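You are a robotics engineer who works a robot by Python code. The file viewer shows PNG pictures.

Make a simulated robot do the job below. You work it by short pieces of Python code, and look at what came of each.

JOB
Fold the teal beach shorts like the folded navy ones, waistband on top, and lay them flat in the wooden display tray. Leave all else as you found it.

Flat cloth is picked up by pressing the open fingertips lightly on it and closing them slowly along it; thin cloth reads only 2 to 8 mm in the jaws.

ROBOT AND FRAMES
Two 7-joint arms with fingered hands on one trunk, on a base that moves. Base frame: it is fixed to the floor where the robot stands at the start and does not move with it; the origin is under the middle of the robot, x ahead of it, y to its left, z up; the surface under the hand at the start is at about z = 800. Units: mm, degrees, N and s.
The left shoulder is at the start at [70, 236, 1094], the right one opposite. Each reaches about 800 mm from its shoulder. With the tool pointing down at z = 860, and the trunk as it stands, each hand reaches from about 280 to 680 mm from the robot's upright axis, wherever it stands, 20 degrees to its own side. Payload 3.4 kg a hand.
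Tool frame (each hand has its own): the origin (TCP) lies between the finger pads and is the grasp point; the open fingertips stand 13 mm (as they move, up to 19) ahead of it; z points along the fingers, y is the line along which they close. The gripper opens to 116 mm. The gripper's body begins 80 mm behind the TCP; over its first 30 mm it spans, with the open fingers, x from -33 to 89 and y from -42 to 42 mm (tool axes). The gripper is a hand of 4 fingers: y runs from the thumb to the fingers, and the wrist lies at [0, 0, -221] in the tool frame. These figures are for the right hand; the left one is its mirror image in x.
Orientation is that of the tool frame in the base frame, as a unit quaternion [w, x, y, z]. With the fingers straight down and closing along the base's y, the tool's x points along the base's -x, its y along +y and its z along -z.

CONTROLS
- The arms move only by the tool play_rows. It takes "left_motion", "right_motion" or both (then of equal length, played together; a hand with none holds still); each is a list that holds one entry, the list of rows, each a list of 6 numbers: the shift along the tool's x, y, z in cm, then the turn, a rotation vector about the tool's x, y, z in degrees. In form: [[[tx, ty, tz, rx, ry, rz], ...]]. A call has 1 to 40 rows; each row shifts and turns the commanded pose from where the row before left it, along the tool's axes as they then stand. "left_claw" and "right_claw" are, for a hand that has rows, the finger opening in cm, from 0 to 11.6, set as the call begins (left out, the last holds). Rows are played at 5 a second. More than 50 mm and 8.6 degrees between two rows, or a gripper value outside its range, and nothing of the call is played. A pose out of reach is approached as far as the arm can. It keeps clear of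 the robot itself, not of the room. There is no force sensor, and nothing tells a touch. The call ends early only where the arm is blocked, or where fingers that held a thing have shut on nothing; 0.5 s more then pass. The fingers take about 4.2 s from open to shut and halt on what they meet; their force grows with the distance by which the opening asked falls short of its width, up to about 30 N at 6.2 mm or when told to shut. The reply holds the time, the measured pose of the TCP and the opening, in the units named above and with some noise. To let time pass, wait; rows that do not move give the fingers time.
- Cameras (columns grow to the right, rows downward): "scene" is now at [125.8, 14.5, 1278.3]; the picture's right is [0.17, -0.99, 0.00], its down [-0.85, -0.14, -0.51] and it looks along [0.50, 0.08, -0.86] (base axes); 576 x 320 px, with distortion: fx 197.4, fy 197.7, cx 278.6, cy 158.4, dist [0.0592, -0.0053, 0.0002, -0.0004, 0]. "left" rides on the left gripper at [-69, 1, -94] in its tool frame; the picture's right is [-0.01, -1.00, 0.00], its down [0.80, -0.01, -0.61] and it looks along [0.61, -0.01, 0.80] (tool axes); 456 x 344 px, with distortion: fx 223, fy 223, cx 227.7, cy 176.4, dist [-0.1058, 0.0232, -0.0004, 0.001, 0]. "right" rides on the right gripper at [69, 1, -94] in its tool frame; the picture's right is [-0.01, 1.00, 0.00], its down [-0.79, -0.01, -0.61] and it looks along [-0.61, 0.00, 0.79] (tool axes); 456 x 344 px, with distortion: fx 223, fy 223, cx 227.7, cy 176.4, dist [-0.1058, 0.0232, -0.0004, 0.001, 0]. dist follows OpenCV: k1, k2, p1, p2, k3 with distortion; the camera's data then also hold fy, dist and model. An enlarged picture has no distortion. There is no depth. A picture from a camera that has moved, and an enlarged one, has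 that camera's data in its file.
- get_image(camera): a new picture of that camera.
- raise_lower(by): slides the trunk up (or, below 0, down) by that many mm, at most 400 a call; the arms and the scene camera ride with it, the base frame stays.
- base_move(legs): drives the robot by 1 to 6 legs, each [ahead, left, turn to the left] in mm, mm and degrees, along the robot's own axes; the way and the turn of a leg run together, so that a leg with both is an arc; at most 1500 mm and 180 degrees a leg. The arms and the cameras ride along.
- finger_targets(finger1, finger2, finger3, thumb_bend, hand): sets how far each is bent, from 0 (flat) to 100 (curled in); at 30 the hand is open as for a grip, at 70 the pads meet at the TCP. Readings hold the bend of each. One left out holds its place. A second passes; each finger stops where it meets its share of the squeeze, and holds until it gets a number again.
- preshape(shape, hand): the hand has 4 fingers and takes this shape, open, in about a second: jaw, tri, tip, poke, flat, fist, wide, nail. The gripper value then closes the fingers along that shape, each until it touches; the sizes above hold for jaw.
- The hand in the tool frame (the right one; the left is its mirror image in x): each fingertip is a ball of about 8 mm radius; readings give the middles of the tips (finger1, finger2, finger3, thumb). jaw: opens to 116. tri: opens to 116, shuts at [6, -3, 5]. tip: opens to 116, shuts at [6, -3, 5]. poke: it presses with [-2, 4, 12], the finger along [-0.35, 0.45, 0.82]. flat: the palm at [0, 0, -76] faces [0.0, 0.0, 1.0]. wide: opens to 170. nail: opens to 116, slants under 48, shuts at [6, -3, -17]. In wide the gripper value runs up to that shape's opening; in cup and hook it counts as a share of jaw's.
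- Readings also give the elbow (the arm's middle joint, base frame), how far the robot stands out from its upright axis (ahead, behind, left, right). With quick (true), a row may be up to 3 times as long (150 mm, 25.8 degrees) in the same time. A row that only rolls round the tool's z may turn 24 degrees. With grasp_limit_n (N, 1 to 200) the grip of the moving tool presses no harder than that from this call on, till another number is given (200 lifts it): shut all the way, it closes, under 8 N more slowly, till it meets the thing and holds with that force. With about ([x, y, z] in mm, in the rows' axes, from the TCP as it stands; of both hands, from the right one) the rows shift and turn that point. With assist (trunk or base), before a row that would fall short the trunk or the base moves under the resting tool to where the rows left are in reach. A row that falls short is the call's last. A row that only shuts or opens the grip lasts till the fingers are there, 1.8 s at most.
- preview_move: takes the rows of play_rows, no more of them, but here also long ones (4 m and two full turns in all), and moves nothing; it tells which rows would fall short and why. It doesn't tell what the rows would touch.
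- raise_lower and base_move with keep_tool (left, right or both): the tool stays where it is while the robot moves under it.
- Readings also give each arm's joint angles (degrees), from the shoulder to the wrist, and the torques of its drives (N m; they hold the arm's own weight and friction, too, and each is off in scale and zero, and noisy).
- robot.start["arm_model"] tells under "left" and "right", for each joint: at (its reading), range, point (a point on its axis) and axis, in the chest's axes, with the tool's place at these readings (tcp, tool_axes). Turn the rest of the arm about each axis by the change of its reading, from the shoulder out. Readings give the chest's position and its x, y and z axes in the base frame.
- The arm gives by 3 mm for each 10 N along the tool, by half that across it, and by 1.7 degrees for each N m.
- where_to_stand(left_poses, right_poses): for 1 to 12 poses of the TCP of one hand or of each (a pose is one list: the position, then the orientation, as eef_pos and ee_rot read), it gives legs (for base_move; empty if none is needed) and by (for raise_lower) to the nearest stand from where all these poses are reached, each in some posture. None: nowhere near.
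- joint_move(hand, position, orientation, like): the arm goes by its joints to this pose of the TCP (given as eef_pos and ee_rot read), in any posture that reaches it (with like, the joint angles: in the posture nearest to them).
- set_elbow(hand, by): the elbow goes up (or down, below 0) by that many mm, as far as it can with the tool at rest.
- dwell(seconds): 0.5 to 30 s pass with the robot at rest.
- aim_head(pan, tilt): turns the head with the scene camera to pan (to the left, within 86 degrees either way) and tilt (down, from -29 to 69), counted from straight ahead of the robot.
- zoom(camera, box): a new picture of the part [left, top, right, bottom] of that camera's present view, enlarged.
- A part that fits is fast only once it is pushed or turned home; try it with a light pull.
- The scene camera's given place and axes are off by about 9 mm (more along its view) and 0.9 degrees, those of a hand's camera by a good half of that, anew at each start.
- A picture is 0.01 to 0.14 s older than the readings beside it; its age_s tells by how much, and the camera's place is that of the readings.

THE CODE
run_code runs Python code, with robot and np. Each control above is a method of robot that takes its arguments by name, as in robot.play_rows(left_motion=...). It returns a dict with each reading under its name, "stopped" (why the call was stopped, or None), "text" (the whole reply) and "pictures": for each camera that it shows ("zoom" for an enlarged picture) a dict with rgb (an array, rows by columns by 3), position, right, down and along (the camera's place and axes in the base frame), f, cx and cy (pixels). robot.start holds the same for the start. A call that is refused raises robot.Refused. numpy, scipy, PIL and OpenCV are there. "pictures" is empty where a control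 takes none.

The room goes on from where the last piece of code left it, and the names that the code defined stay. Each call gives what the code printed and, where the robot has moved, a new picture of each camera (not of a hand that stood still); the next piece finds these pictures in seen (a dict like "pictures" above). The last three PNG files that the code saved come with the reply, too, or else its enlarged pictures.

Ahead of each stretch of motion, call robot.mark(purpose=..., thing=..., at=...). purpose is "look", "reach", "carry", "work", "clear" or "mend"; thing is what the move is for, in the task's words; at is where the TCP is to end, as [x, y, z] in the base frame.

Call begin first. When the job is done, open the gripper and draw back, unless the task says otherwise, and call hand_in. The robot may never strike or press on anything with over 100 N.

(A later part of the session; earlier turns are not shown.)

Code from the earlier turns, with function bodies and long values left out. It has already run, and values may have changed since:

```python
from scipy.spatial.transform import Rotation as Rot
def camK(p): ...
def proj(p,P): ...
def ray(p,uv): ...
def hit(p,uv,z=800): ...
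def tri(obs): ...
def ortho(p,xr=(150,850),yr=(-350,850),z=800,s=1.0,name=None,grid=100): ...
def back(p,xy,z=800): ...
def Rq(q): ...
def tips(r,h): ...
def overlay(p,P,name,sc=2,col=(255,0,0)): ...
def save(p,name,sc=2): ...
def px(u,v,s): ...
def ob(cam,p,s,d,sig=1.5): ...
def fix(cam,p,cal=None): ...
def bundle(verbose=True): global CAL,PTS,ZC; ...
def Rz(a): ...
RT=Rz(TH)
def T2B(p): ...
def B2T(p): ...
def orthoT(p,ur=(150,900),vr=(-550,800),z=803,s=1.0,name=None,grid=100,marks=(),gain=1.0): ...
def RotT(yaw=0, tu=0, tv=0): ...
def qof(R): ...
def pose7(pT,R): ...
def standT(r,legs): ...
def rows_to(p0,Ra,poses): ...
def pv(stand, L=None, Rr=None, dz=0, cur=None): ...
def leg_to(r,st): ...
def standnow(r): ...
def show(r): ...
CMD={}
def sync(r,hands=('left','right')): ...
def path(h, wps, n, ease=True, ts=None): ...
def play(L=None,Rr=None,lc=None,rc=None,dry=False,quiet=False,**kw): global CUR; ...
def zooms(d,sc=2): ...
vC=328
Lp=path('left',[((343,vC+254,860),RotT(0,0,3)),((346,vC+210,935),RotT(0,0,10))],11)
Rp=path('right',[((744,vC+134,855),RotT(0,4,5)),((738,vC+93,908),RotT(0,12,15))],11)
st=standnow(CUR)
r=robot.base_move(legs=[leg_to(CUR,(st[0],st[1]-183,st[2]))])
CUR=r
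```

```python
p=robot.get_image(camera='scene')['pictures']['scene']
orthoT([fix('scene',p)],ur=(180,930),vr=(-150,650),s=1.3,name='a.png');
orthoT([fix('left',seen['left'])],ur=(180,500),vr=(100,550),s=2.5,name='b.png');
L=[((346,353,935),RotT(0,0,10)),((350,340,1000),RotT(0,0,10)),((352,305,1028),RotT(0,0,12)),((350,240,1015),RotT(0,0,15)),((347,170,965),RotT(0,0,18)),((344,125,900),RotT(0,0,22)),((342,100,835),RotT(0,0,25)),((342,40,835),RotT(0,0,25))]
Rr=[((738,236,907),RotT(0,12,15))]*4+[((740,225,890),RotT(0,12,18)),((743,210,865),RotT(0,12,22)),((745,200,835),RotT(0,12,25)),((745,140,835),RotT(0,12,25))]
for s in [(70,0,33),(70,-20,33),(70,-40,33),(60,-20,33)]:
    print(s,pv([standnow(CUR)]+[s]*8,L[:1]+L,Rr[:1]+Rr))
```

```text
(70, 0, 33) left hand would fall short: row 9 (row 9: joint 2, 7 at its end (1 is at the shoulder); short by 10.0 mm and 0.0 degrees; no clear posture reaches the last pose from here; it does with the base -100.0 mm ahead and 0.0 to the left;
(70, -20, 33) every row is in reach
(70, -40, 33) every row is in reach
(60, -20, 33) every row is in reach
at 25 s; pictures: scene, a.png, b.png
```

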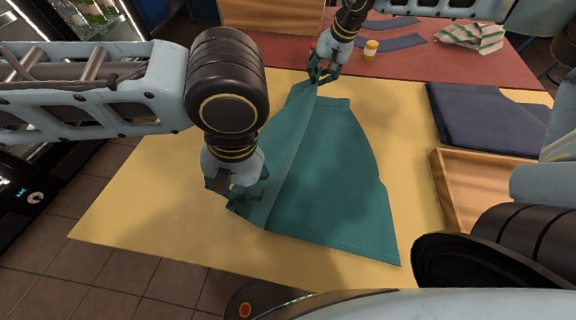

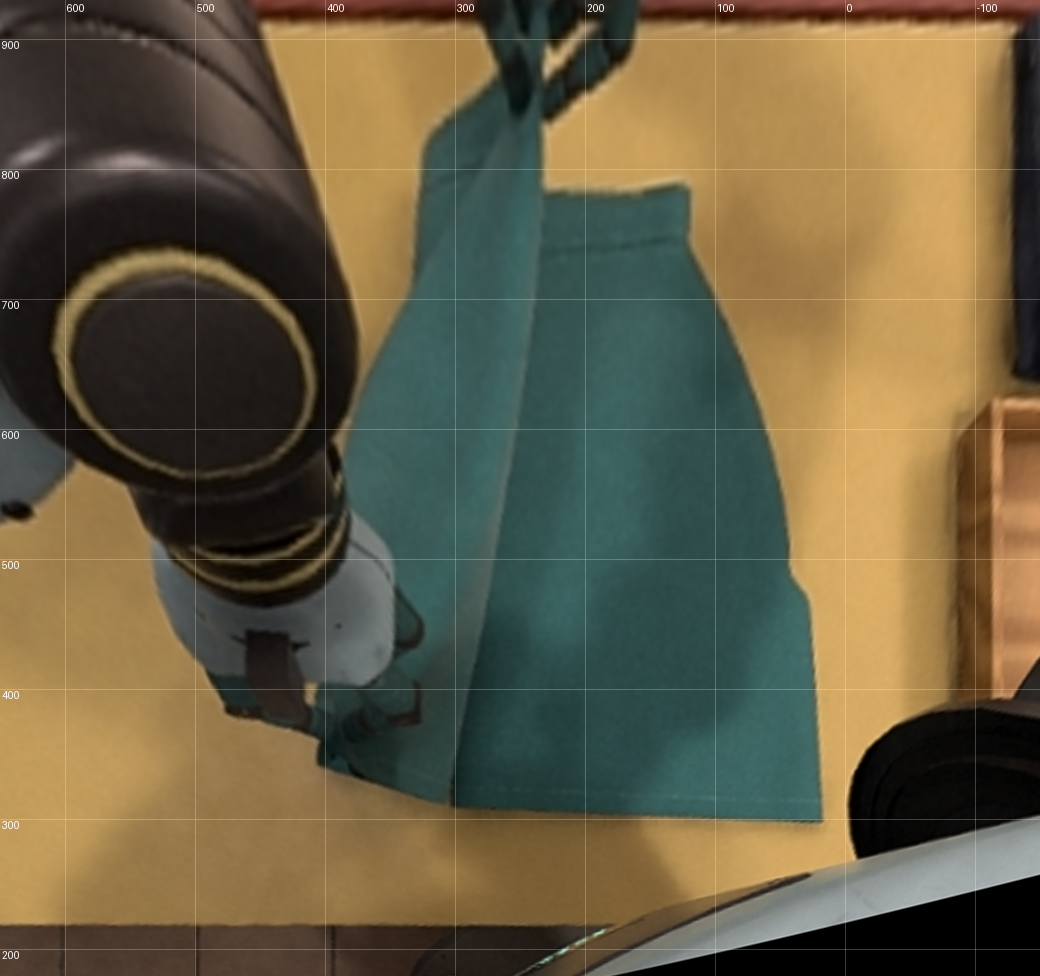

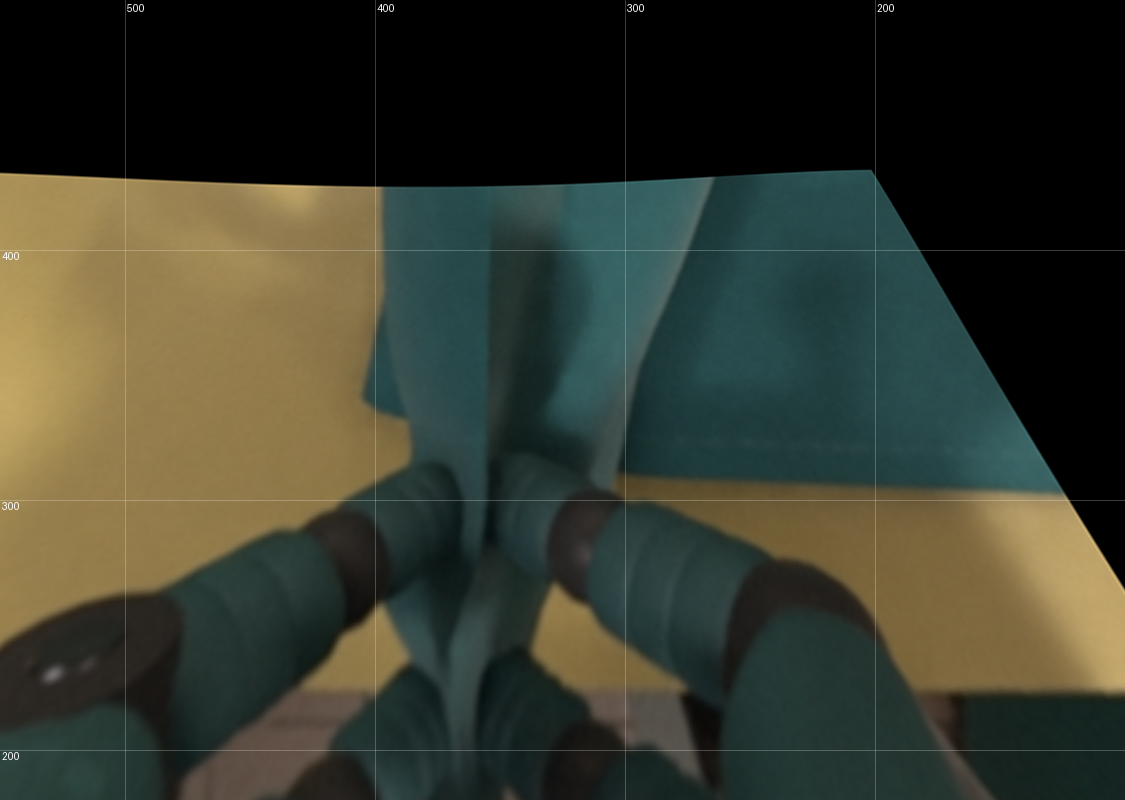

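```python
r=robot.base_move(legs=[leg_to(CUR,(70,-25,33))],keep_tool='both');CUR=r;show(r);sync(r)
Lp=path('left',[((352,340,1000),RotT(0,0,10)),((354,305,1026),RotT(0,0,12))],9)
Rp=path('right',[((736,234,905),RotT(0,12,15))],9)
if r['stopped'] is None and play(Lp,Rp,dry=True):
    r=play(Lp,Rp)
    zooms([('scene',[60,40,360,280])],3);
```

```text
t 29.9 stopped None stand (np.float64(71.1), np.float64(-25.5), 32.9) chest z 1093.0
left [345.9 356.1 934.8] z [-0.     0.177 -0.984] y [-0.007  0.984  0.177] w 14.2 q [101.6, 45.3, -91.6, 114.7, 91.8, -98.6, 126.0] el [-103.0, 468.0, 1135.0]
right [738.2 239.  907.9] z [ 0.208  0.259 -0.943] y [-0.028  0.966  0.258] w 0.5 q [101.8, 11.8, -116.0, 40.0, -66.8, 64.9, 148.0] el [490.0, 134.0, 1137.0]
every row is in reach
t 33.3 stopped None stand (np.float64(71.1), np.float64(-25.4), 32.9) chest z 1092.6
left [ 354.9  304.1 1026.2] z [ 0.004  0.204 -0.979] y [0.    0.979 0.204] w 14.2 q [117.5, 34.7, -91.9, 109.2, 106.6, -103.1, 130.7] el [-65.0, 449.0, 1203.1]
right [736.4 232.2 904.2] z [ 0.208  0.259 -0.943] y [-0.028  0.966  0.258] w 0.5 q [102.6, 14.2, -116.6, 44.3, -67.5, 63.8, 149.6] el [498.0, 126.0, 1140.0]
at 34 s; pictures: scene, right, left, a.png
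```

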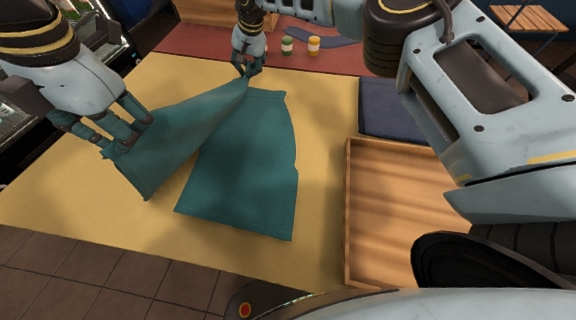

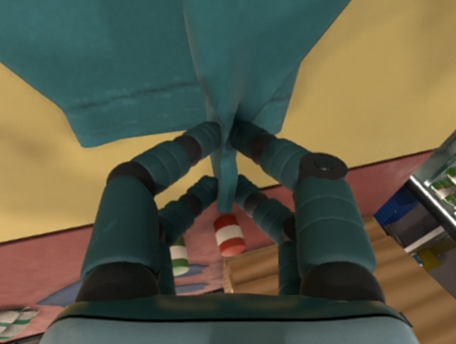

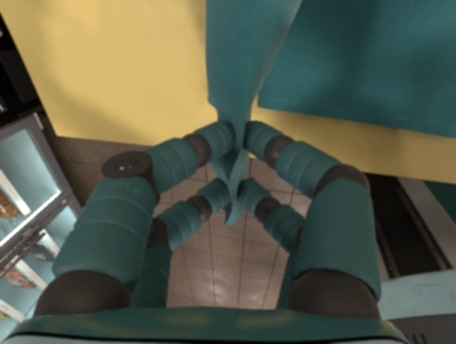

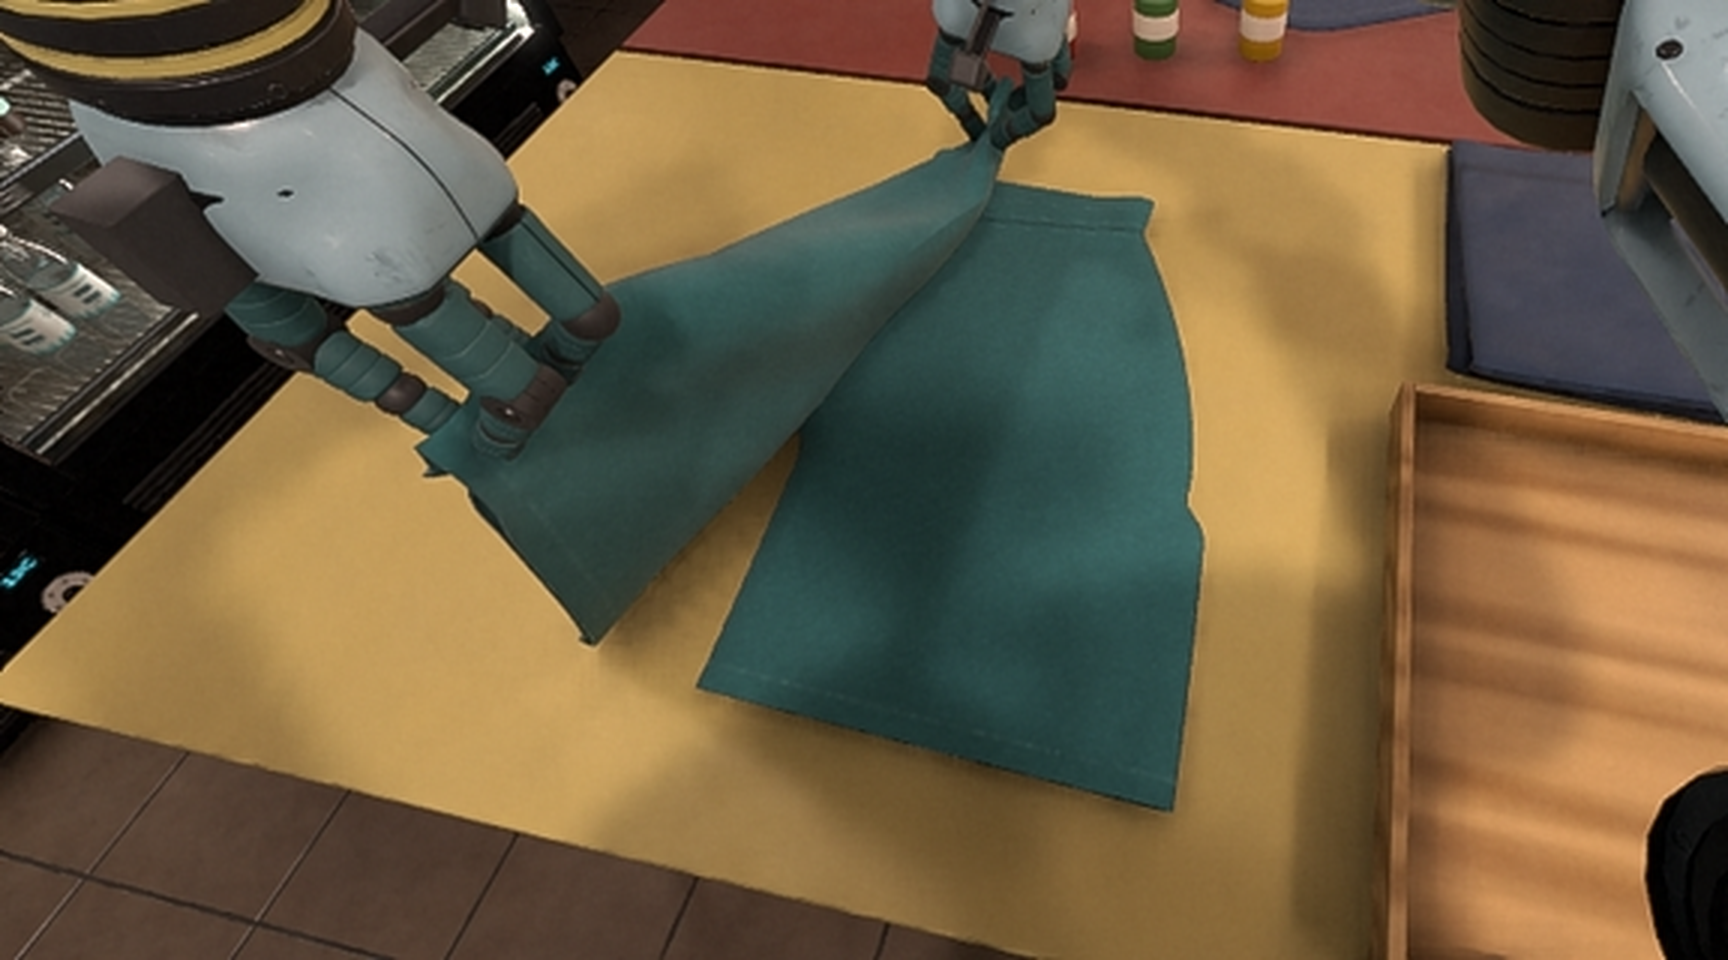

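```python
def top(box=None,name='a.png',ur=(180,930),vr=(-150,550),s=1.3,z=803,marks=(),gain=1.25):
    ps=[fix('scene',robot.get_image(camera='scene')['pictures']['scene'])]
    for b in (box or []): ps.append(fix('scene',robot.zoom(camera='scene',box=b)['pictures']['zoom']))
    orthoT(ps,ur=ur,vr=vr,s=s,name=name,z=z,marks=marks,gain=gain);return ps
ps=top([[100,60,340,260]])
orthoT([fix('right',seen['right'])],ur=(650,930),vr=(50,420),s=2.5,name='b.png');
```

```text
at 34 s; pictures: a.png, b.png
```

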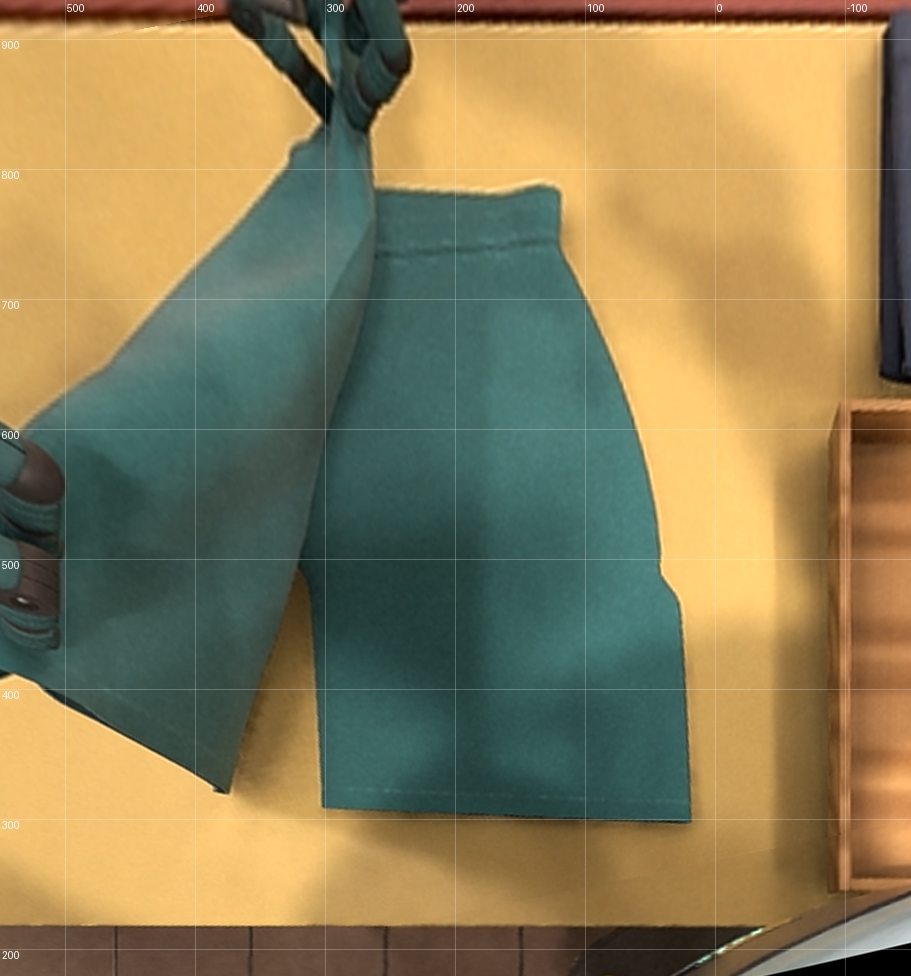

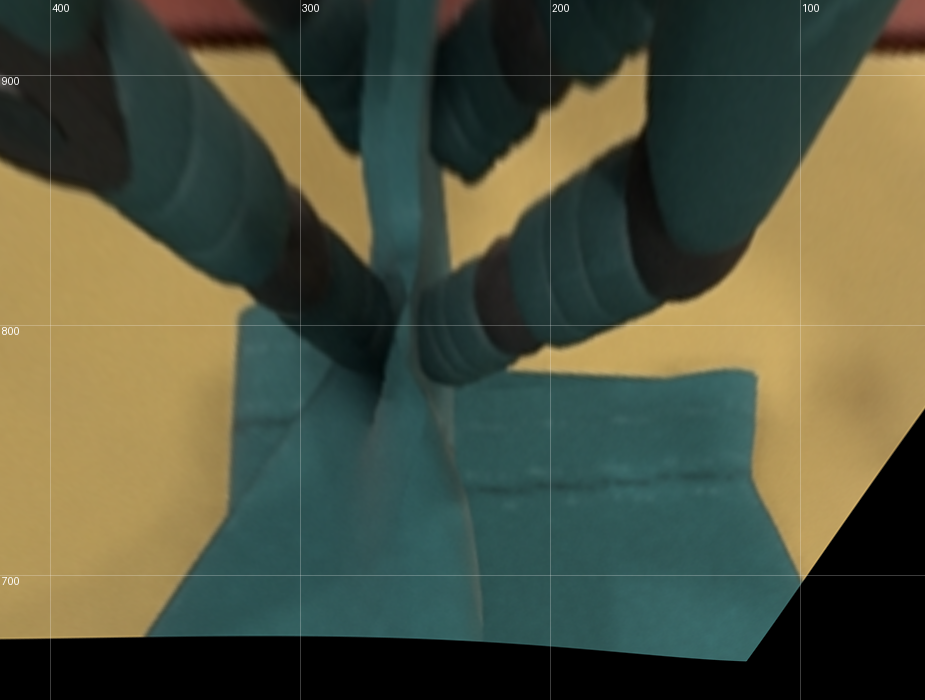

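```python
ts=[.25,.52,.77,1]
Lp=path('left',[((352,240,1012),RotT(0,0,15)),((348,170,962),RotT(0,0,18)),((345,124,900),RotT(0,0,22)),((343,99,838),RotT(-2,0,26))],16,ts=ts)
Rp=path('right',[((738,228,900),RotT(0,12,16)),((741,216,886),RotT(0,12,19)),((744,200,864),RotT(0,11,23)),((747,188,838),RotT(-2,10,26))],16,ts=ts)
if play(Lp,Rp,dry=True):
    r=play(Lp,Rp)
    ps=top([[100,60,340,260]]);save(ps[1],'b.png',3)
```

```text
every row is in reach
t 37.3 stopped None stand (np.float64(71.1), np.float64(-25.4), 32.9) chest z 1093.5
left [344.6  96.9 838.3] z [ 0.001  0.44  -0.898] y [0.034 0.897 0.44 ] w 14.2 q [108.6, -15.2, -108.7, 103.4, 98.7, -89.4, 168.6] el [143.0, 344.0, 1167.0]
right [746.8 184.9 837.2] z [ 0.168  0.434 -0.885] y [-0.002  0.898  0.44 ] w 1.0 q [97.1, 31.7, -115.6, 61.7, -68.0, 46.4, 148.6] el [551.0, 63.0, 1112.0]
at 38 s; pictures: scene, right, left, a.png, b.png
```

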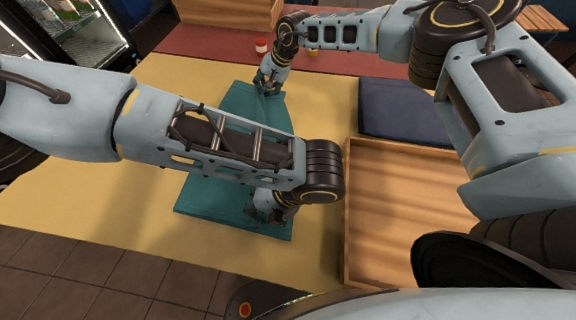

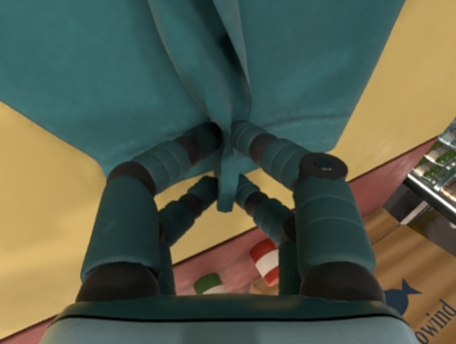

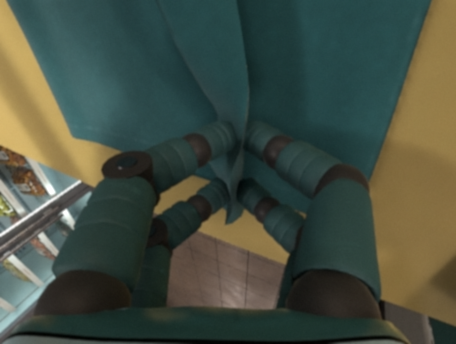

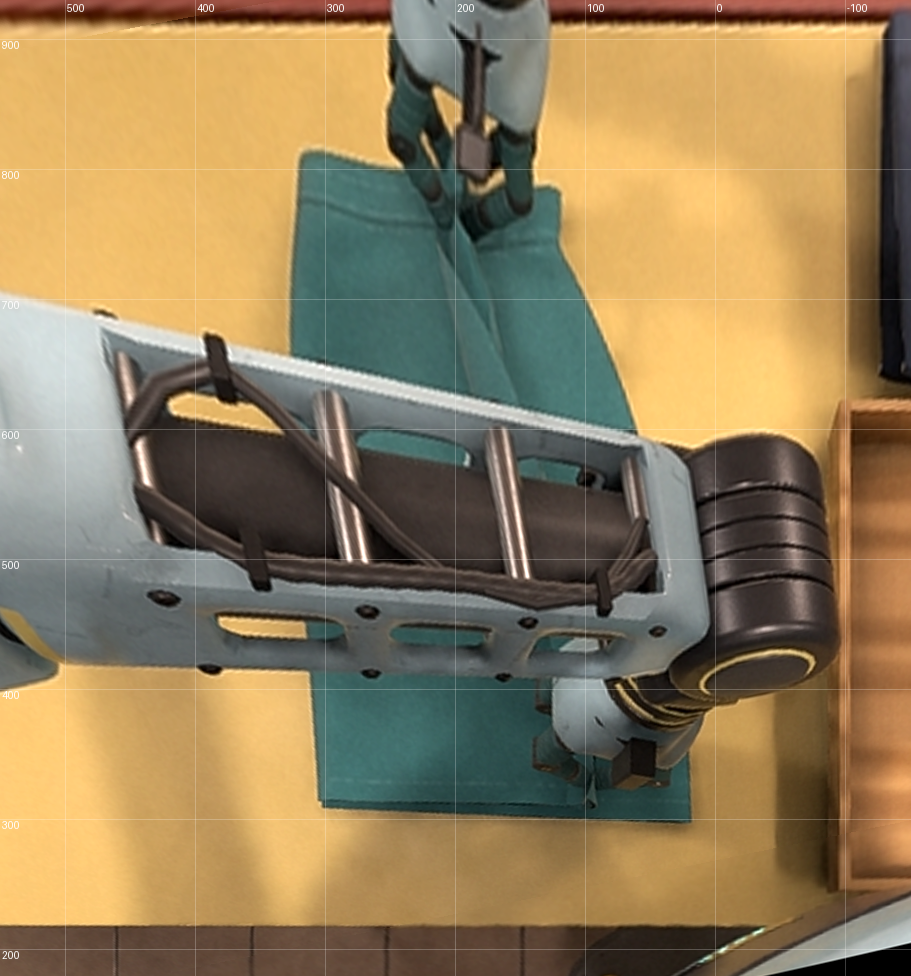

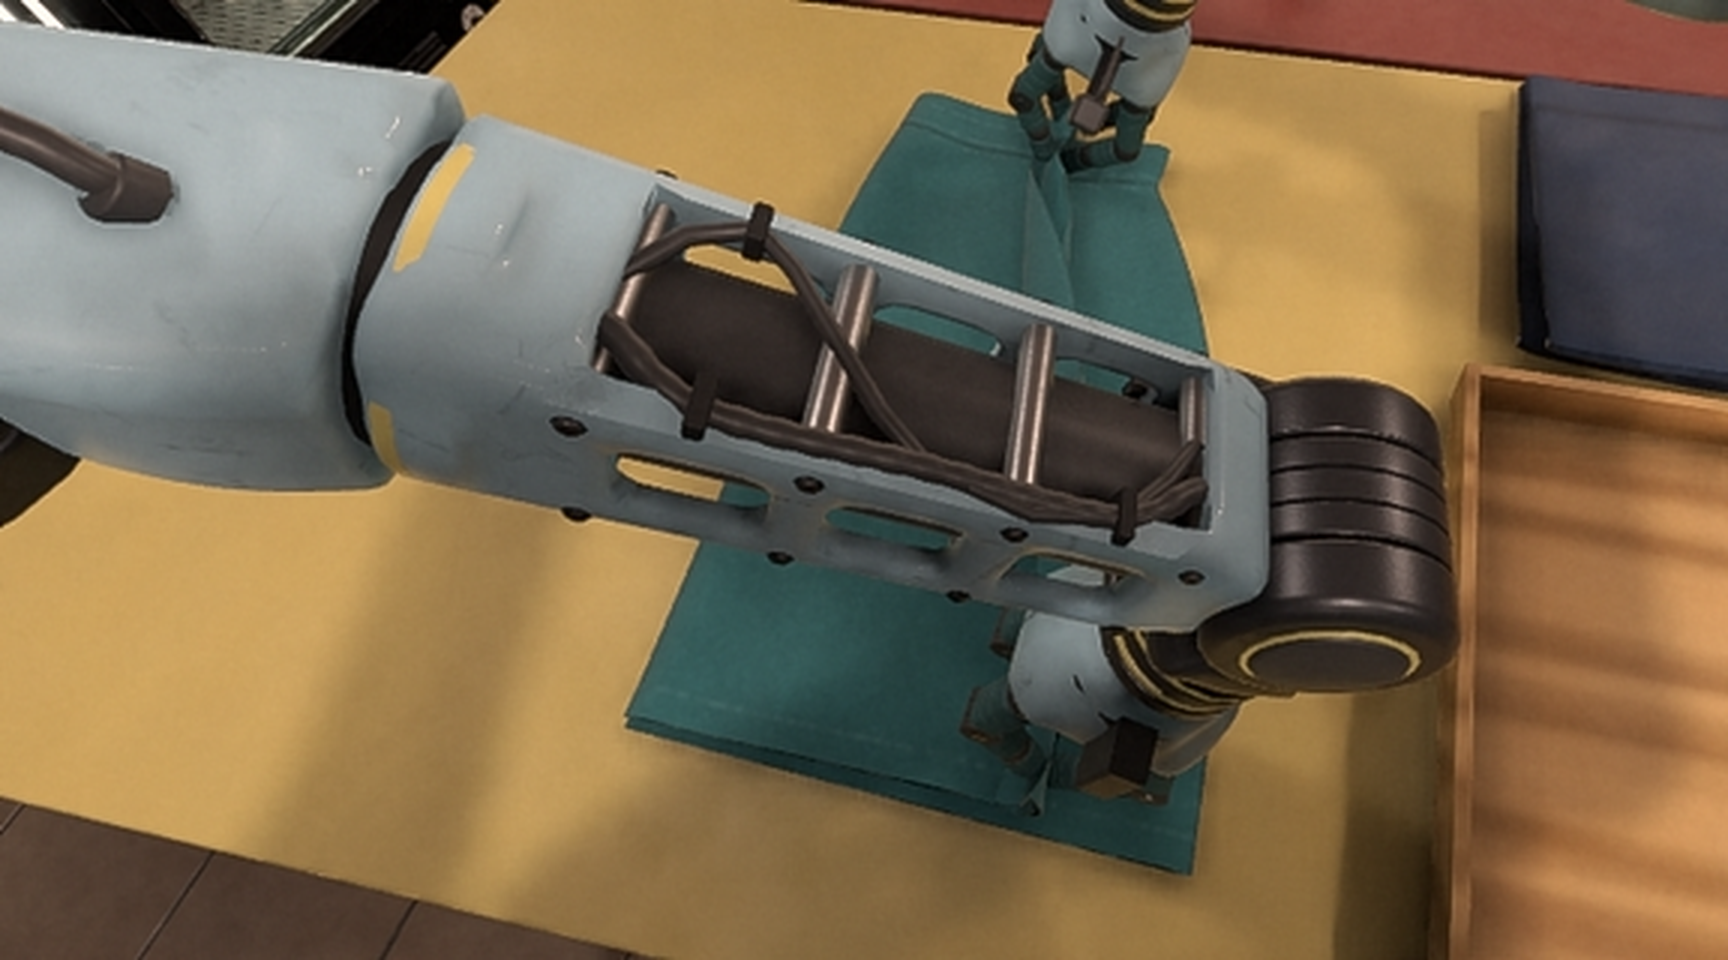

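```python
robot.mark(purpose='clear',thing='teal beach shorts',at=[float(a) for a in T2B((350,45,870))])
ts=[.35,.75,1]
Lp=path('left',[((343,94,841),RotT(-4,0,25)),((346,58,843),RotT(-10,0,20)),((352,42,872),RotT(-18,0,14))],14,ts=ts,ease=False)
Rp=path('right',[((747,184,842),RotT(-2,10,25)),((745,146,844),RotT(0,10,20)),((738,128,875),RotT(6,10,14))],14,ts=ts,ease=False)
if play(Lp,Rp,dry=True):
    r=play(Lp,Rp,3.6,3.6)
    ps=top([[100,60,340,260]]);save(ps[1],'b.png',3)
```

```text
every row is in reach
t 41.6 stopped None stand (np.float64(71.1), np.float64(-25.4), 32.9) chest z 1093.5
left [353.3  40.7 871.8] z [-0.001  0.239 -0.971] y [0.308 0.924 0.227] w 37.9 q [106.2, -14.0, -99.1, 100.5, 100.7, -88.3, 150.8] el [141.0, 349.0, 1161.0]
right [738.3 126.9 874.5] z [ 0.175  0.244 -0.954] y [-0.119  0.967  0.225] w 36.7 q [106.8, 36.2, -119.7, 70.4, -72.9, 59.3, 146.8] el [558.0, 38.0, 1148.0]
at 42 s; pictures: scene, right, left, a.png, b.png
```

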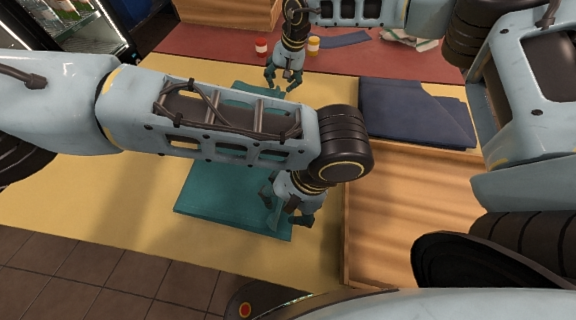

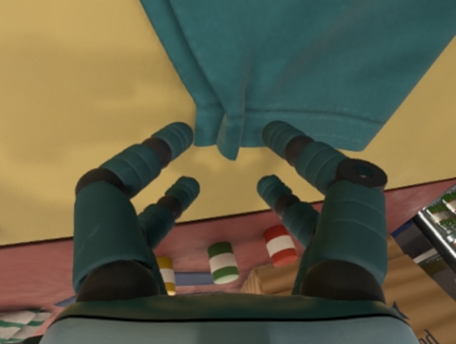

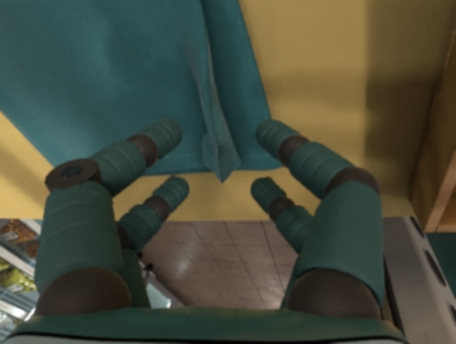

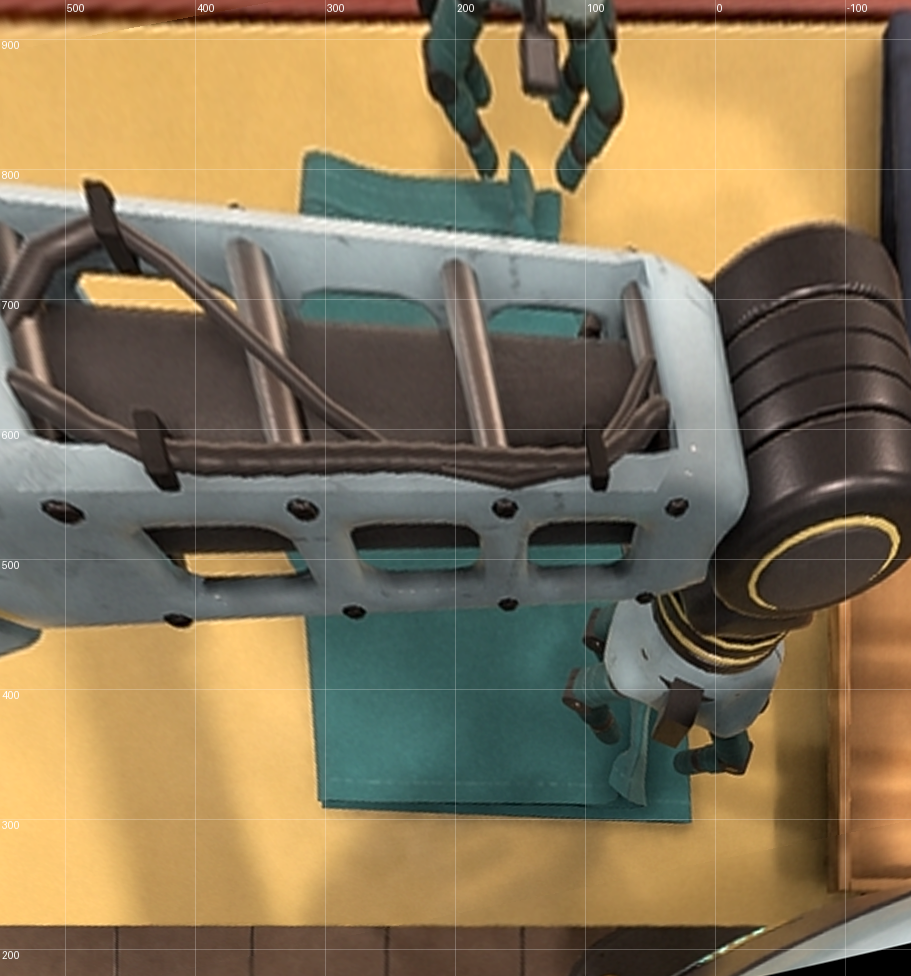

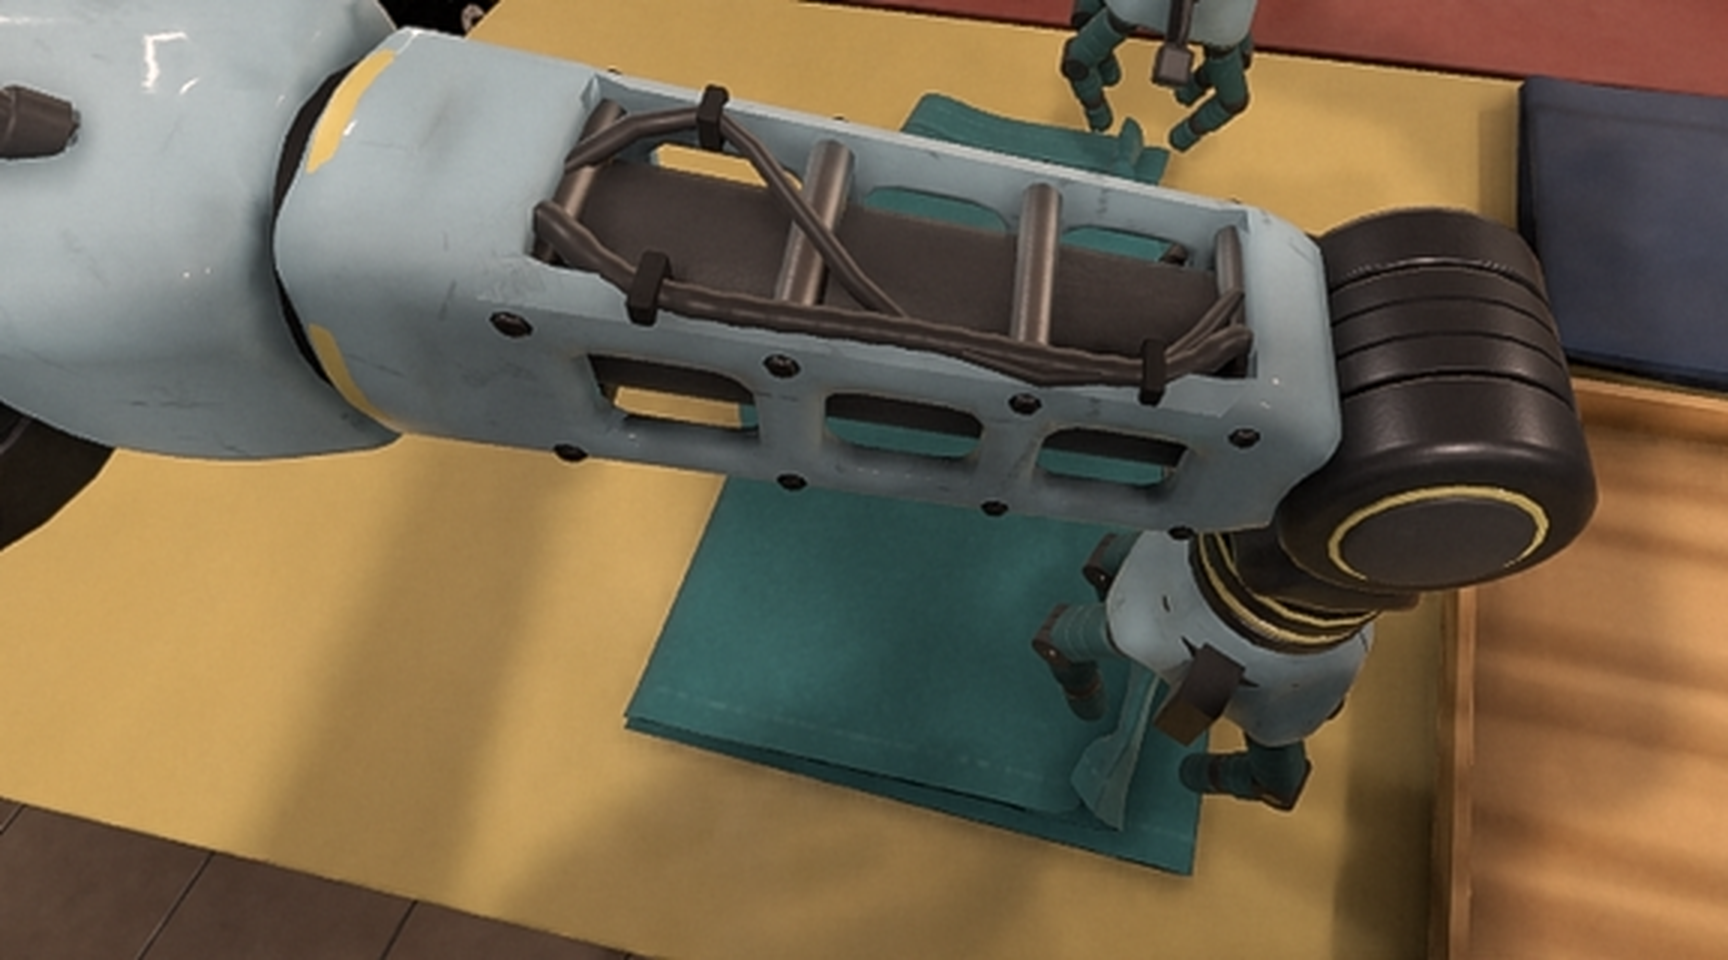

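```python
Z4=zooms([('right',[160,60,300,180]),('left',[160,30,300,200]),('scene',[240,190,320,250])])
```

```text
at 42 s; pictures: a.png, b.png, c.png
```

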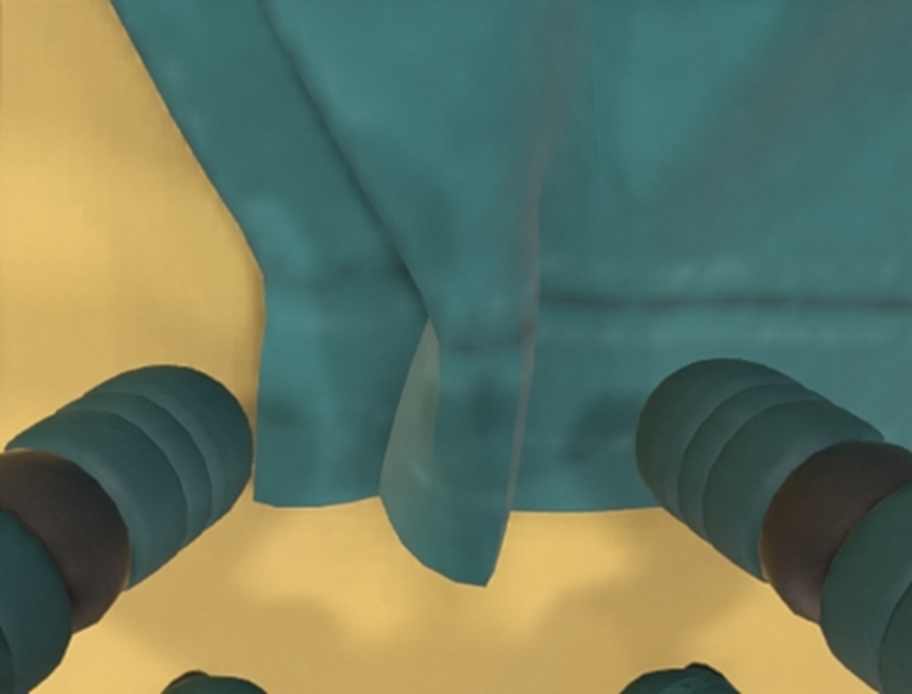

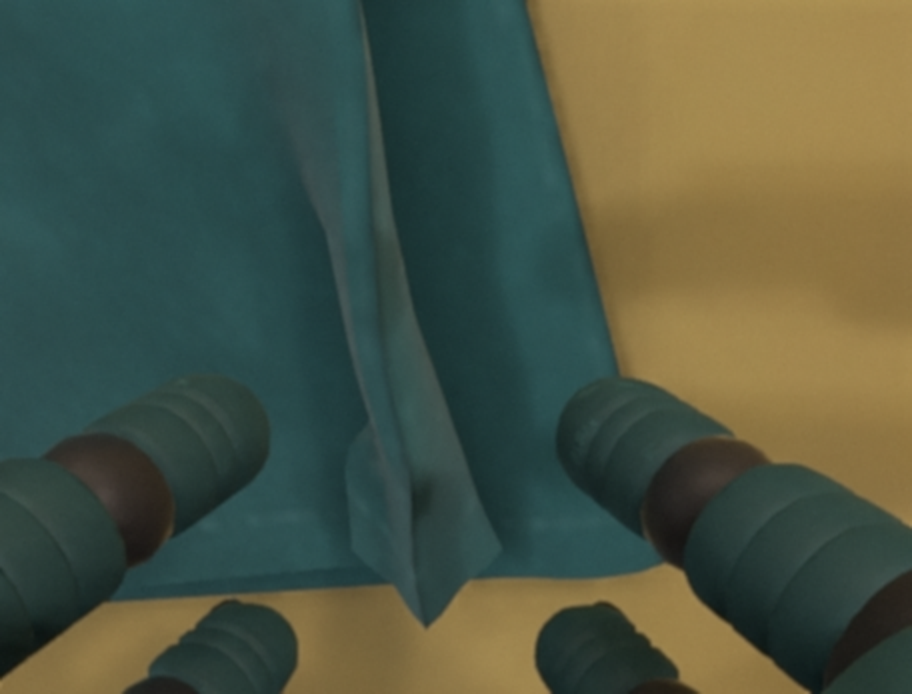

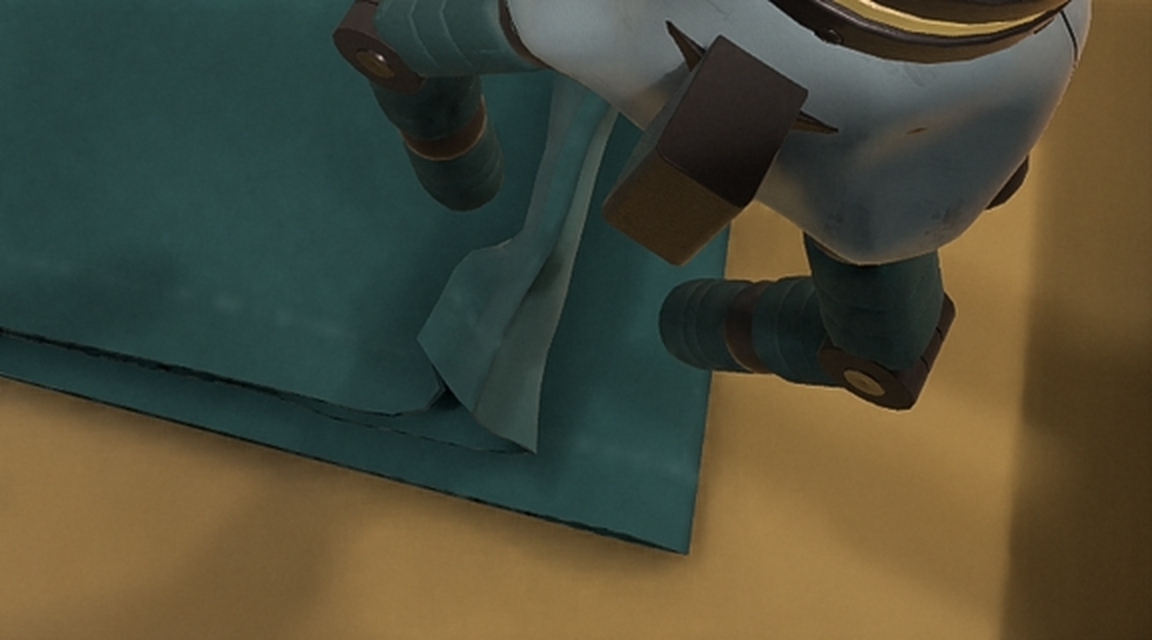

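```python
def pin_pose(tipT,R,tool):
    # TCP (table frame) such that the tool point stands at tipT
    return np.array(tipT,float)-RT.T@R@np.array(tool,float)
def iron(hand,y,dh,zc):
    lean=-np.degrees(np.arcsin(dh/(2*y)))
    if hand=='left':
        R=RotT(-2,0,lean);return pin_pose((338,130,zc),R,(0,y,4.3)),R
    R=RotT(-2,0,lean);R=R@Rot.from_euler('y',-22,degrees=True).as_matrix()
    return pin_pose((752,205,zc),R,(19,y,4.5)),R
print(iron('right',14,5,811)[0],B2T(iron('right',14,5,811)[1][:,2]))
robot.mark(purpose='mend',thing='teal beach shorts',at=[float(a) for a in T2B(iron('left',14,5,811)[0])])
def up(w,d): return (np.array(w[0])+np.array(d,float),w[1])
wl,wr=iron('left',14,5,811.5),iron('right',14,5,811.5)
Lp=path('left',[up(wl,(4,-14,48)),up(wl,(0,0,20)),wl],12)
Rp=path('right',[up(wr,(-6,-14,48)),up(wr,(0,0,20)),wr],12)
def B(w): return (T2B(w[0]),w[1])
n=16
L2=[B(iron('left',min(14+2.76*(i+1),56),5-3.5*min(1,(i+1)/9),811.5)) for i in range(n)]
R2=[B(iron('right',min(14+2.76*(i+1),52),5-3.5*min(1,(i+1)/9),811.5)) for i in range(n)]
if play(Lp+L2,Rp+R2,dry=True):
    r=play(Lp,Rp,1.2,1.2)
    for h in ['left','right']: print(B2T(CMD[h][0]).round(1),r[h+'_bend'],B2T(tips(r,h)).round(1))
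```

```text
[767.43246602 192.70241973 824.7061487 ] [ 0.37437839 -0.17843199 -0.90994661]
right hand would fall short: row 9, 10 (row 9: the arm is stretched; short by 6.0 mm and 0.0 degrees; another posture of the arm reaches the last pose; with assist the robot looks for a place from which the rows are in reach)
at 42 s; pictures: scene
```

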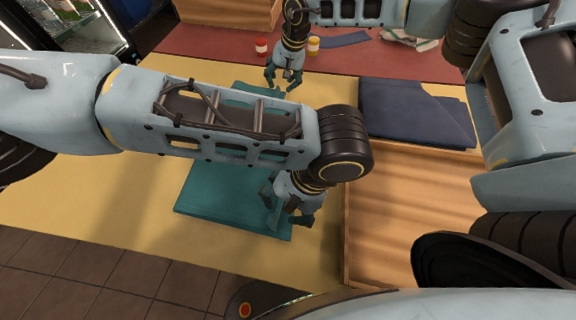

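```python
def iron(hand,y,dh,zc):
    lean=-np.degrees(np.arcsin(dh/(2*y)))
    if hand=='left':
        R=RotT(-2,0,lean);return pin_pose((338,130,zc),R,(0,y,4.3)),R
    R=RotT(-2,0,lean*.6);R=R@Rot.from_euler('y',-28,degrees=True).as_matrix()
    return pin_pose((752,198,zc),R,(19,y,4.5)),R
wl,wr=iron('left',14,5,811.5),iron('right',14,5,811.5)
Lp=path('left',[up(wl,(4,-14,48)),up(wl,(0,0,20)),wl],12)
Rp=path('right',[up(wr,(-6,-14,48)),up(wr,(0,0,20)),wr],12)
L2=[B(iron('left',min(14+2.76*(i+1),56),5-3.5*min(1,(i+1)/9),811.5)) for i in range(n)]
R2=[B(iron('right',min(14+2.76*(i+1),50),5-3.5*min(1,(i+1)/9),811.5)) for i in range(n)]
if play(Lp+L2,Rp+R2,dry=True):
    r=play(Lp,Rp,1.2,1.2)
    for h in ['left','right']: print(B2T(CMD[h][0]).round(1),r[h+'_bend'],B2T(tips(r,h)).round(1))
```

```text
every row is in reach
t 44.6 stopped None stand (np.float64(71.1), np.float64(-25.4), 32.9) chest z 1092.5
left [337.6 117.2 819.8] z [ 0.    -0.179 -0.984] y [ 0.034  0.983 -0.179] w 12.7 q [94.9, 19.9, -104.1, 119.4, 92.2, -67.6, 152.8] el [18.0, 454.0, 1108.0]
right [765.6 184.5 827.4] z [ 0.47  -0.109 -0.876] y [ 0.037  0.994 -0.104] w 12.0 q [94.7, 5.9, -124.8, 39.5, -89.8, 67.1, 161.9] el [471.0, 153.0, 1099.0]
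[337.5 117.  818.2] [67.0, 67.0, 66.0, 65.0] [[356.8 129.2 813.5]
 [318.9 130.1 813.1]
 [318.1 102.8 817.3]
 [356.4 102.2 818.2]]
[766.2 185.  825.9] [66.0, 66.0, 66.0, 65.0] [[751.9 197.3 814.1]
 [785.8 198.5 831.5]
 [783.5 170.4 833.6]
 [749.8 169.7 816.6]]
at 45 s; pictures: scene, right, left
```

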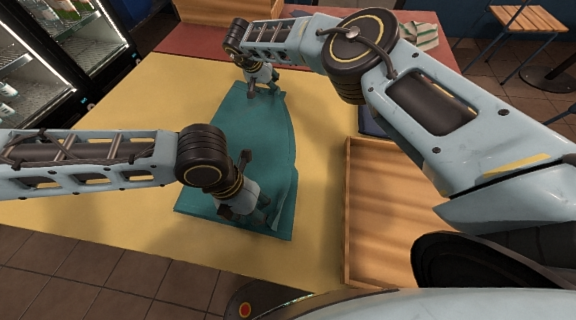

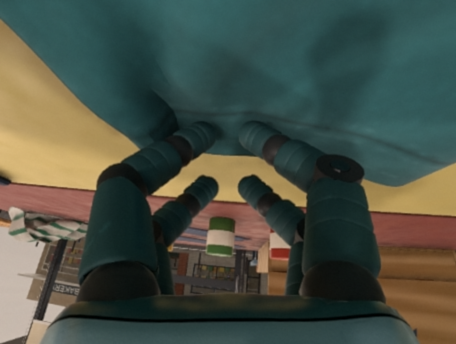

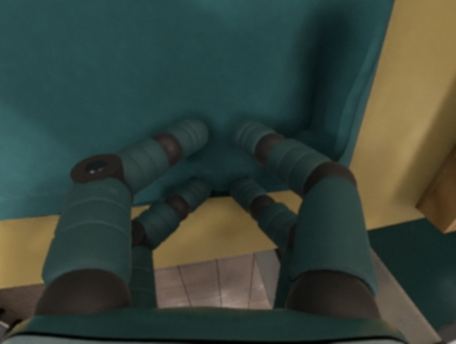

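```python
L2=[B(iron('left',min(14+2.76*(i+1),56),5-4*min(1,(i+1)/9),811.8)) for i in range(n)]
R2=[B(iron('right',min(14+2.76*(i+1),50),5-3.5*min(1,(i+1)/9),812.3)) for i in range(n)]
r=play(L2,R2,9.6,8.4)
for h in ['left','right']: print(B2T(CMD[h][0]).round(1),r[h+'_bend'],B2T(tips(r,h)).round(1))
Z4=zooms([('right',[100,60,350,230]),('left',[100,60,350,230]),('scene',[200,70,330,250])])
```

```text
t 48.4 stopped None stand (np.float64(71.1), np.float64(-25.4), 32.9) chest z 1092.0
left [336.3  73.8 817.3] z [-0.003 -0.003 -1.   ] y [ 0.035  0.999 -0.004] w 96.0 q [97.6, 3.3, -104.4, 114.2, 91.3, -74.1, 164.6] el [87.0, 415.0, 1121.0]
right [764.2 146.7 826.4] z [ 0.472 -0.02  -0.882] y [ 0.036  0.999 -0.004] w 83.8 q [100.1, 21.3, -123.6, 62.8, -96.9, 61.9, 172.3] el [523.0, 100.9, 1123.0]
[336.   74.1 816.6] [37.0, 37.0, 37.0, 37.0] [[357.6 129.5 811.9]
 [319.1 130.5 813.1]
 [315.   19.3 812. ]
 [353.8  17.5 812.3]]
[764.9 147.6 825.6] [41.0, 41.0, 41.0, 41.0] [[751.3 196.5 812.9]
 [784.9 194.1 831.6]
 [781.3  96.4 831.2]
 [748.6  96.5 813.3]]
at 48 s; pictures: scene, right, left, a.png, b.png, c.png
```

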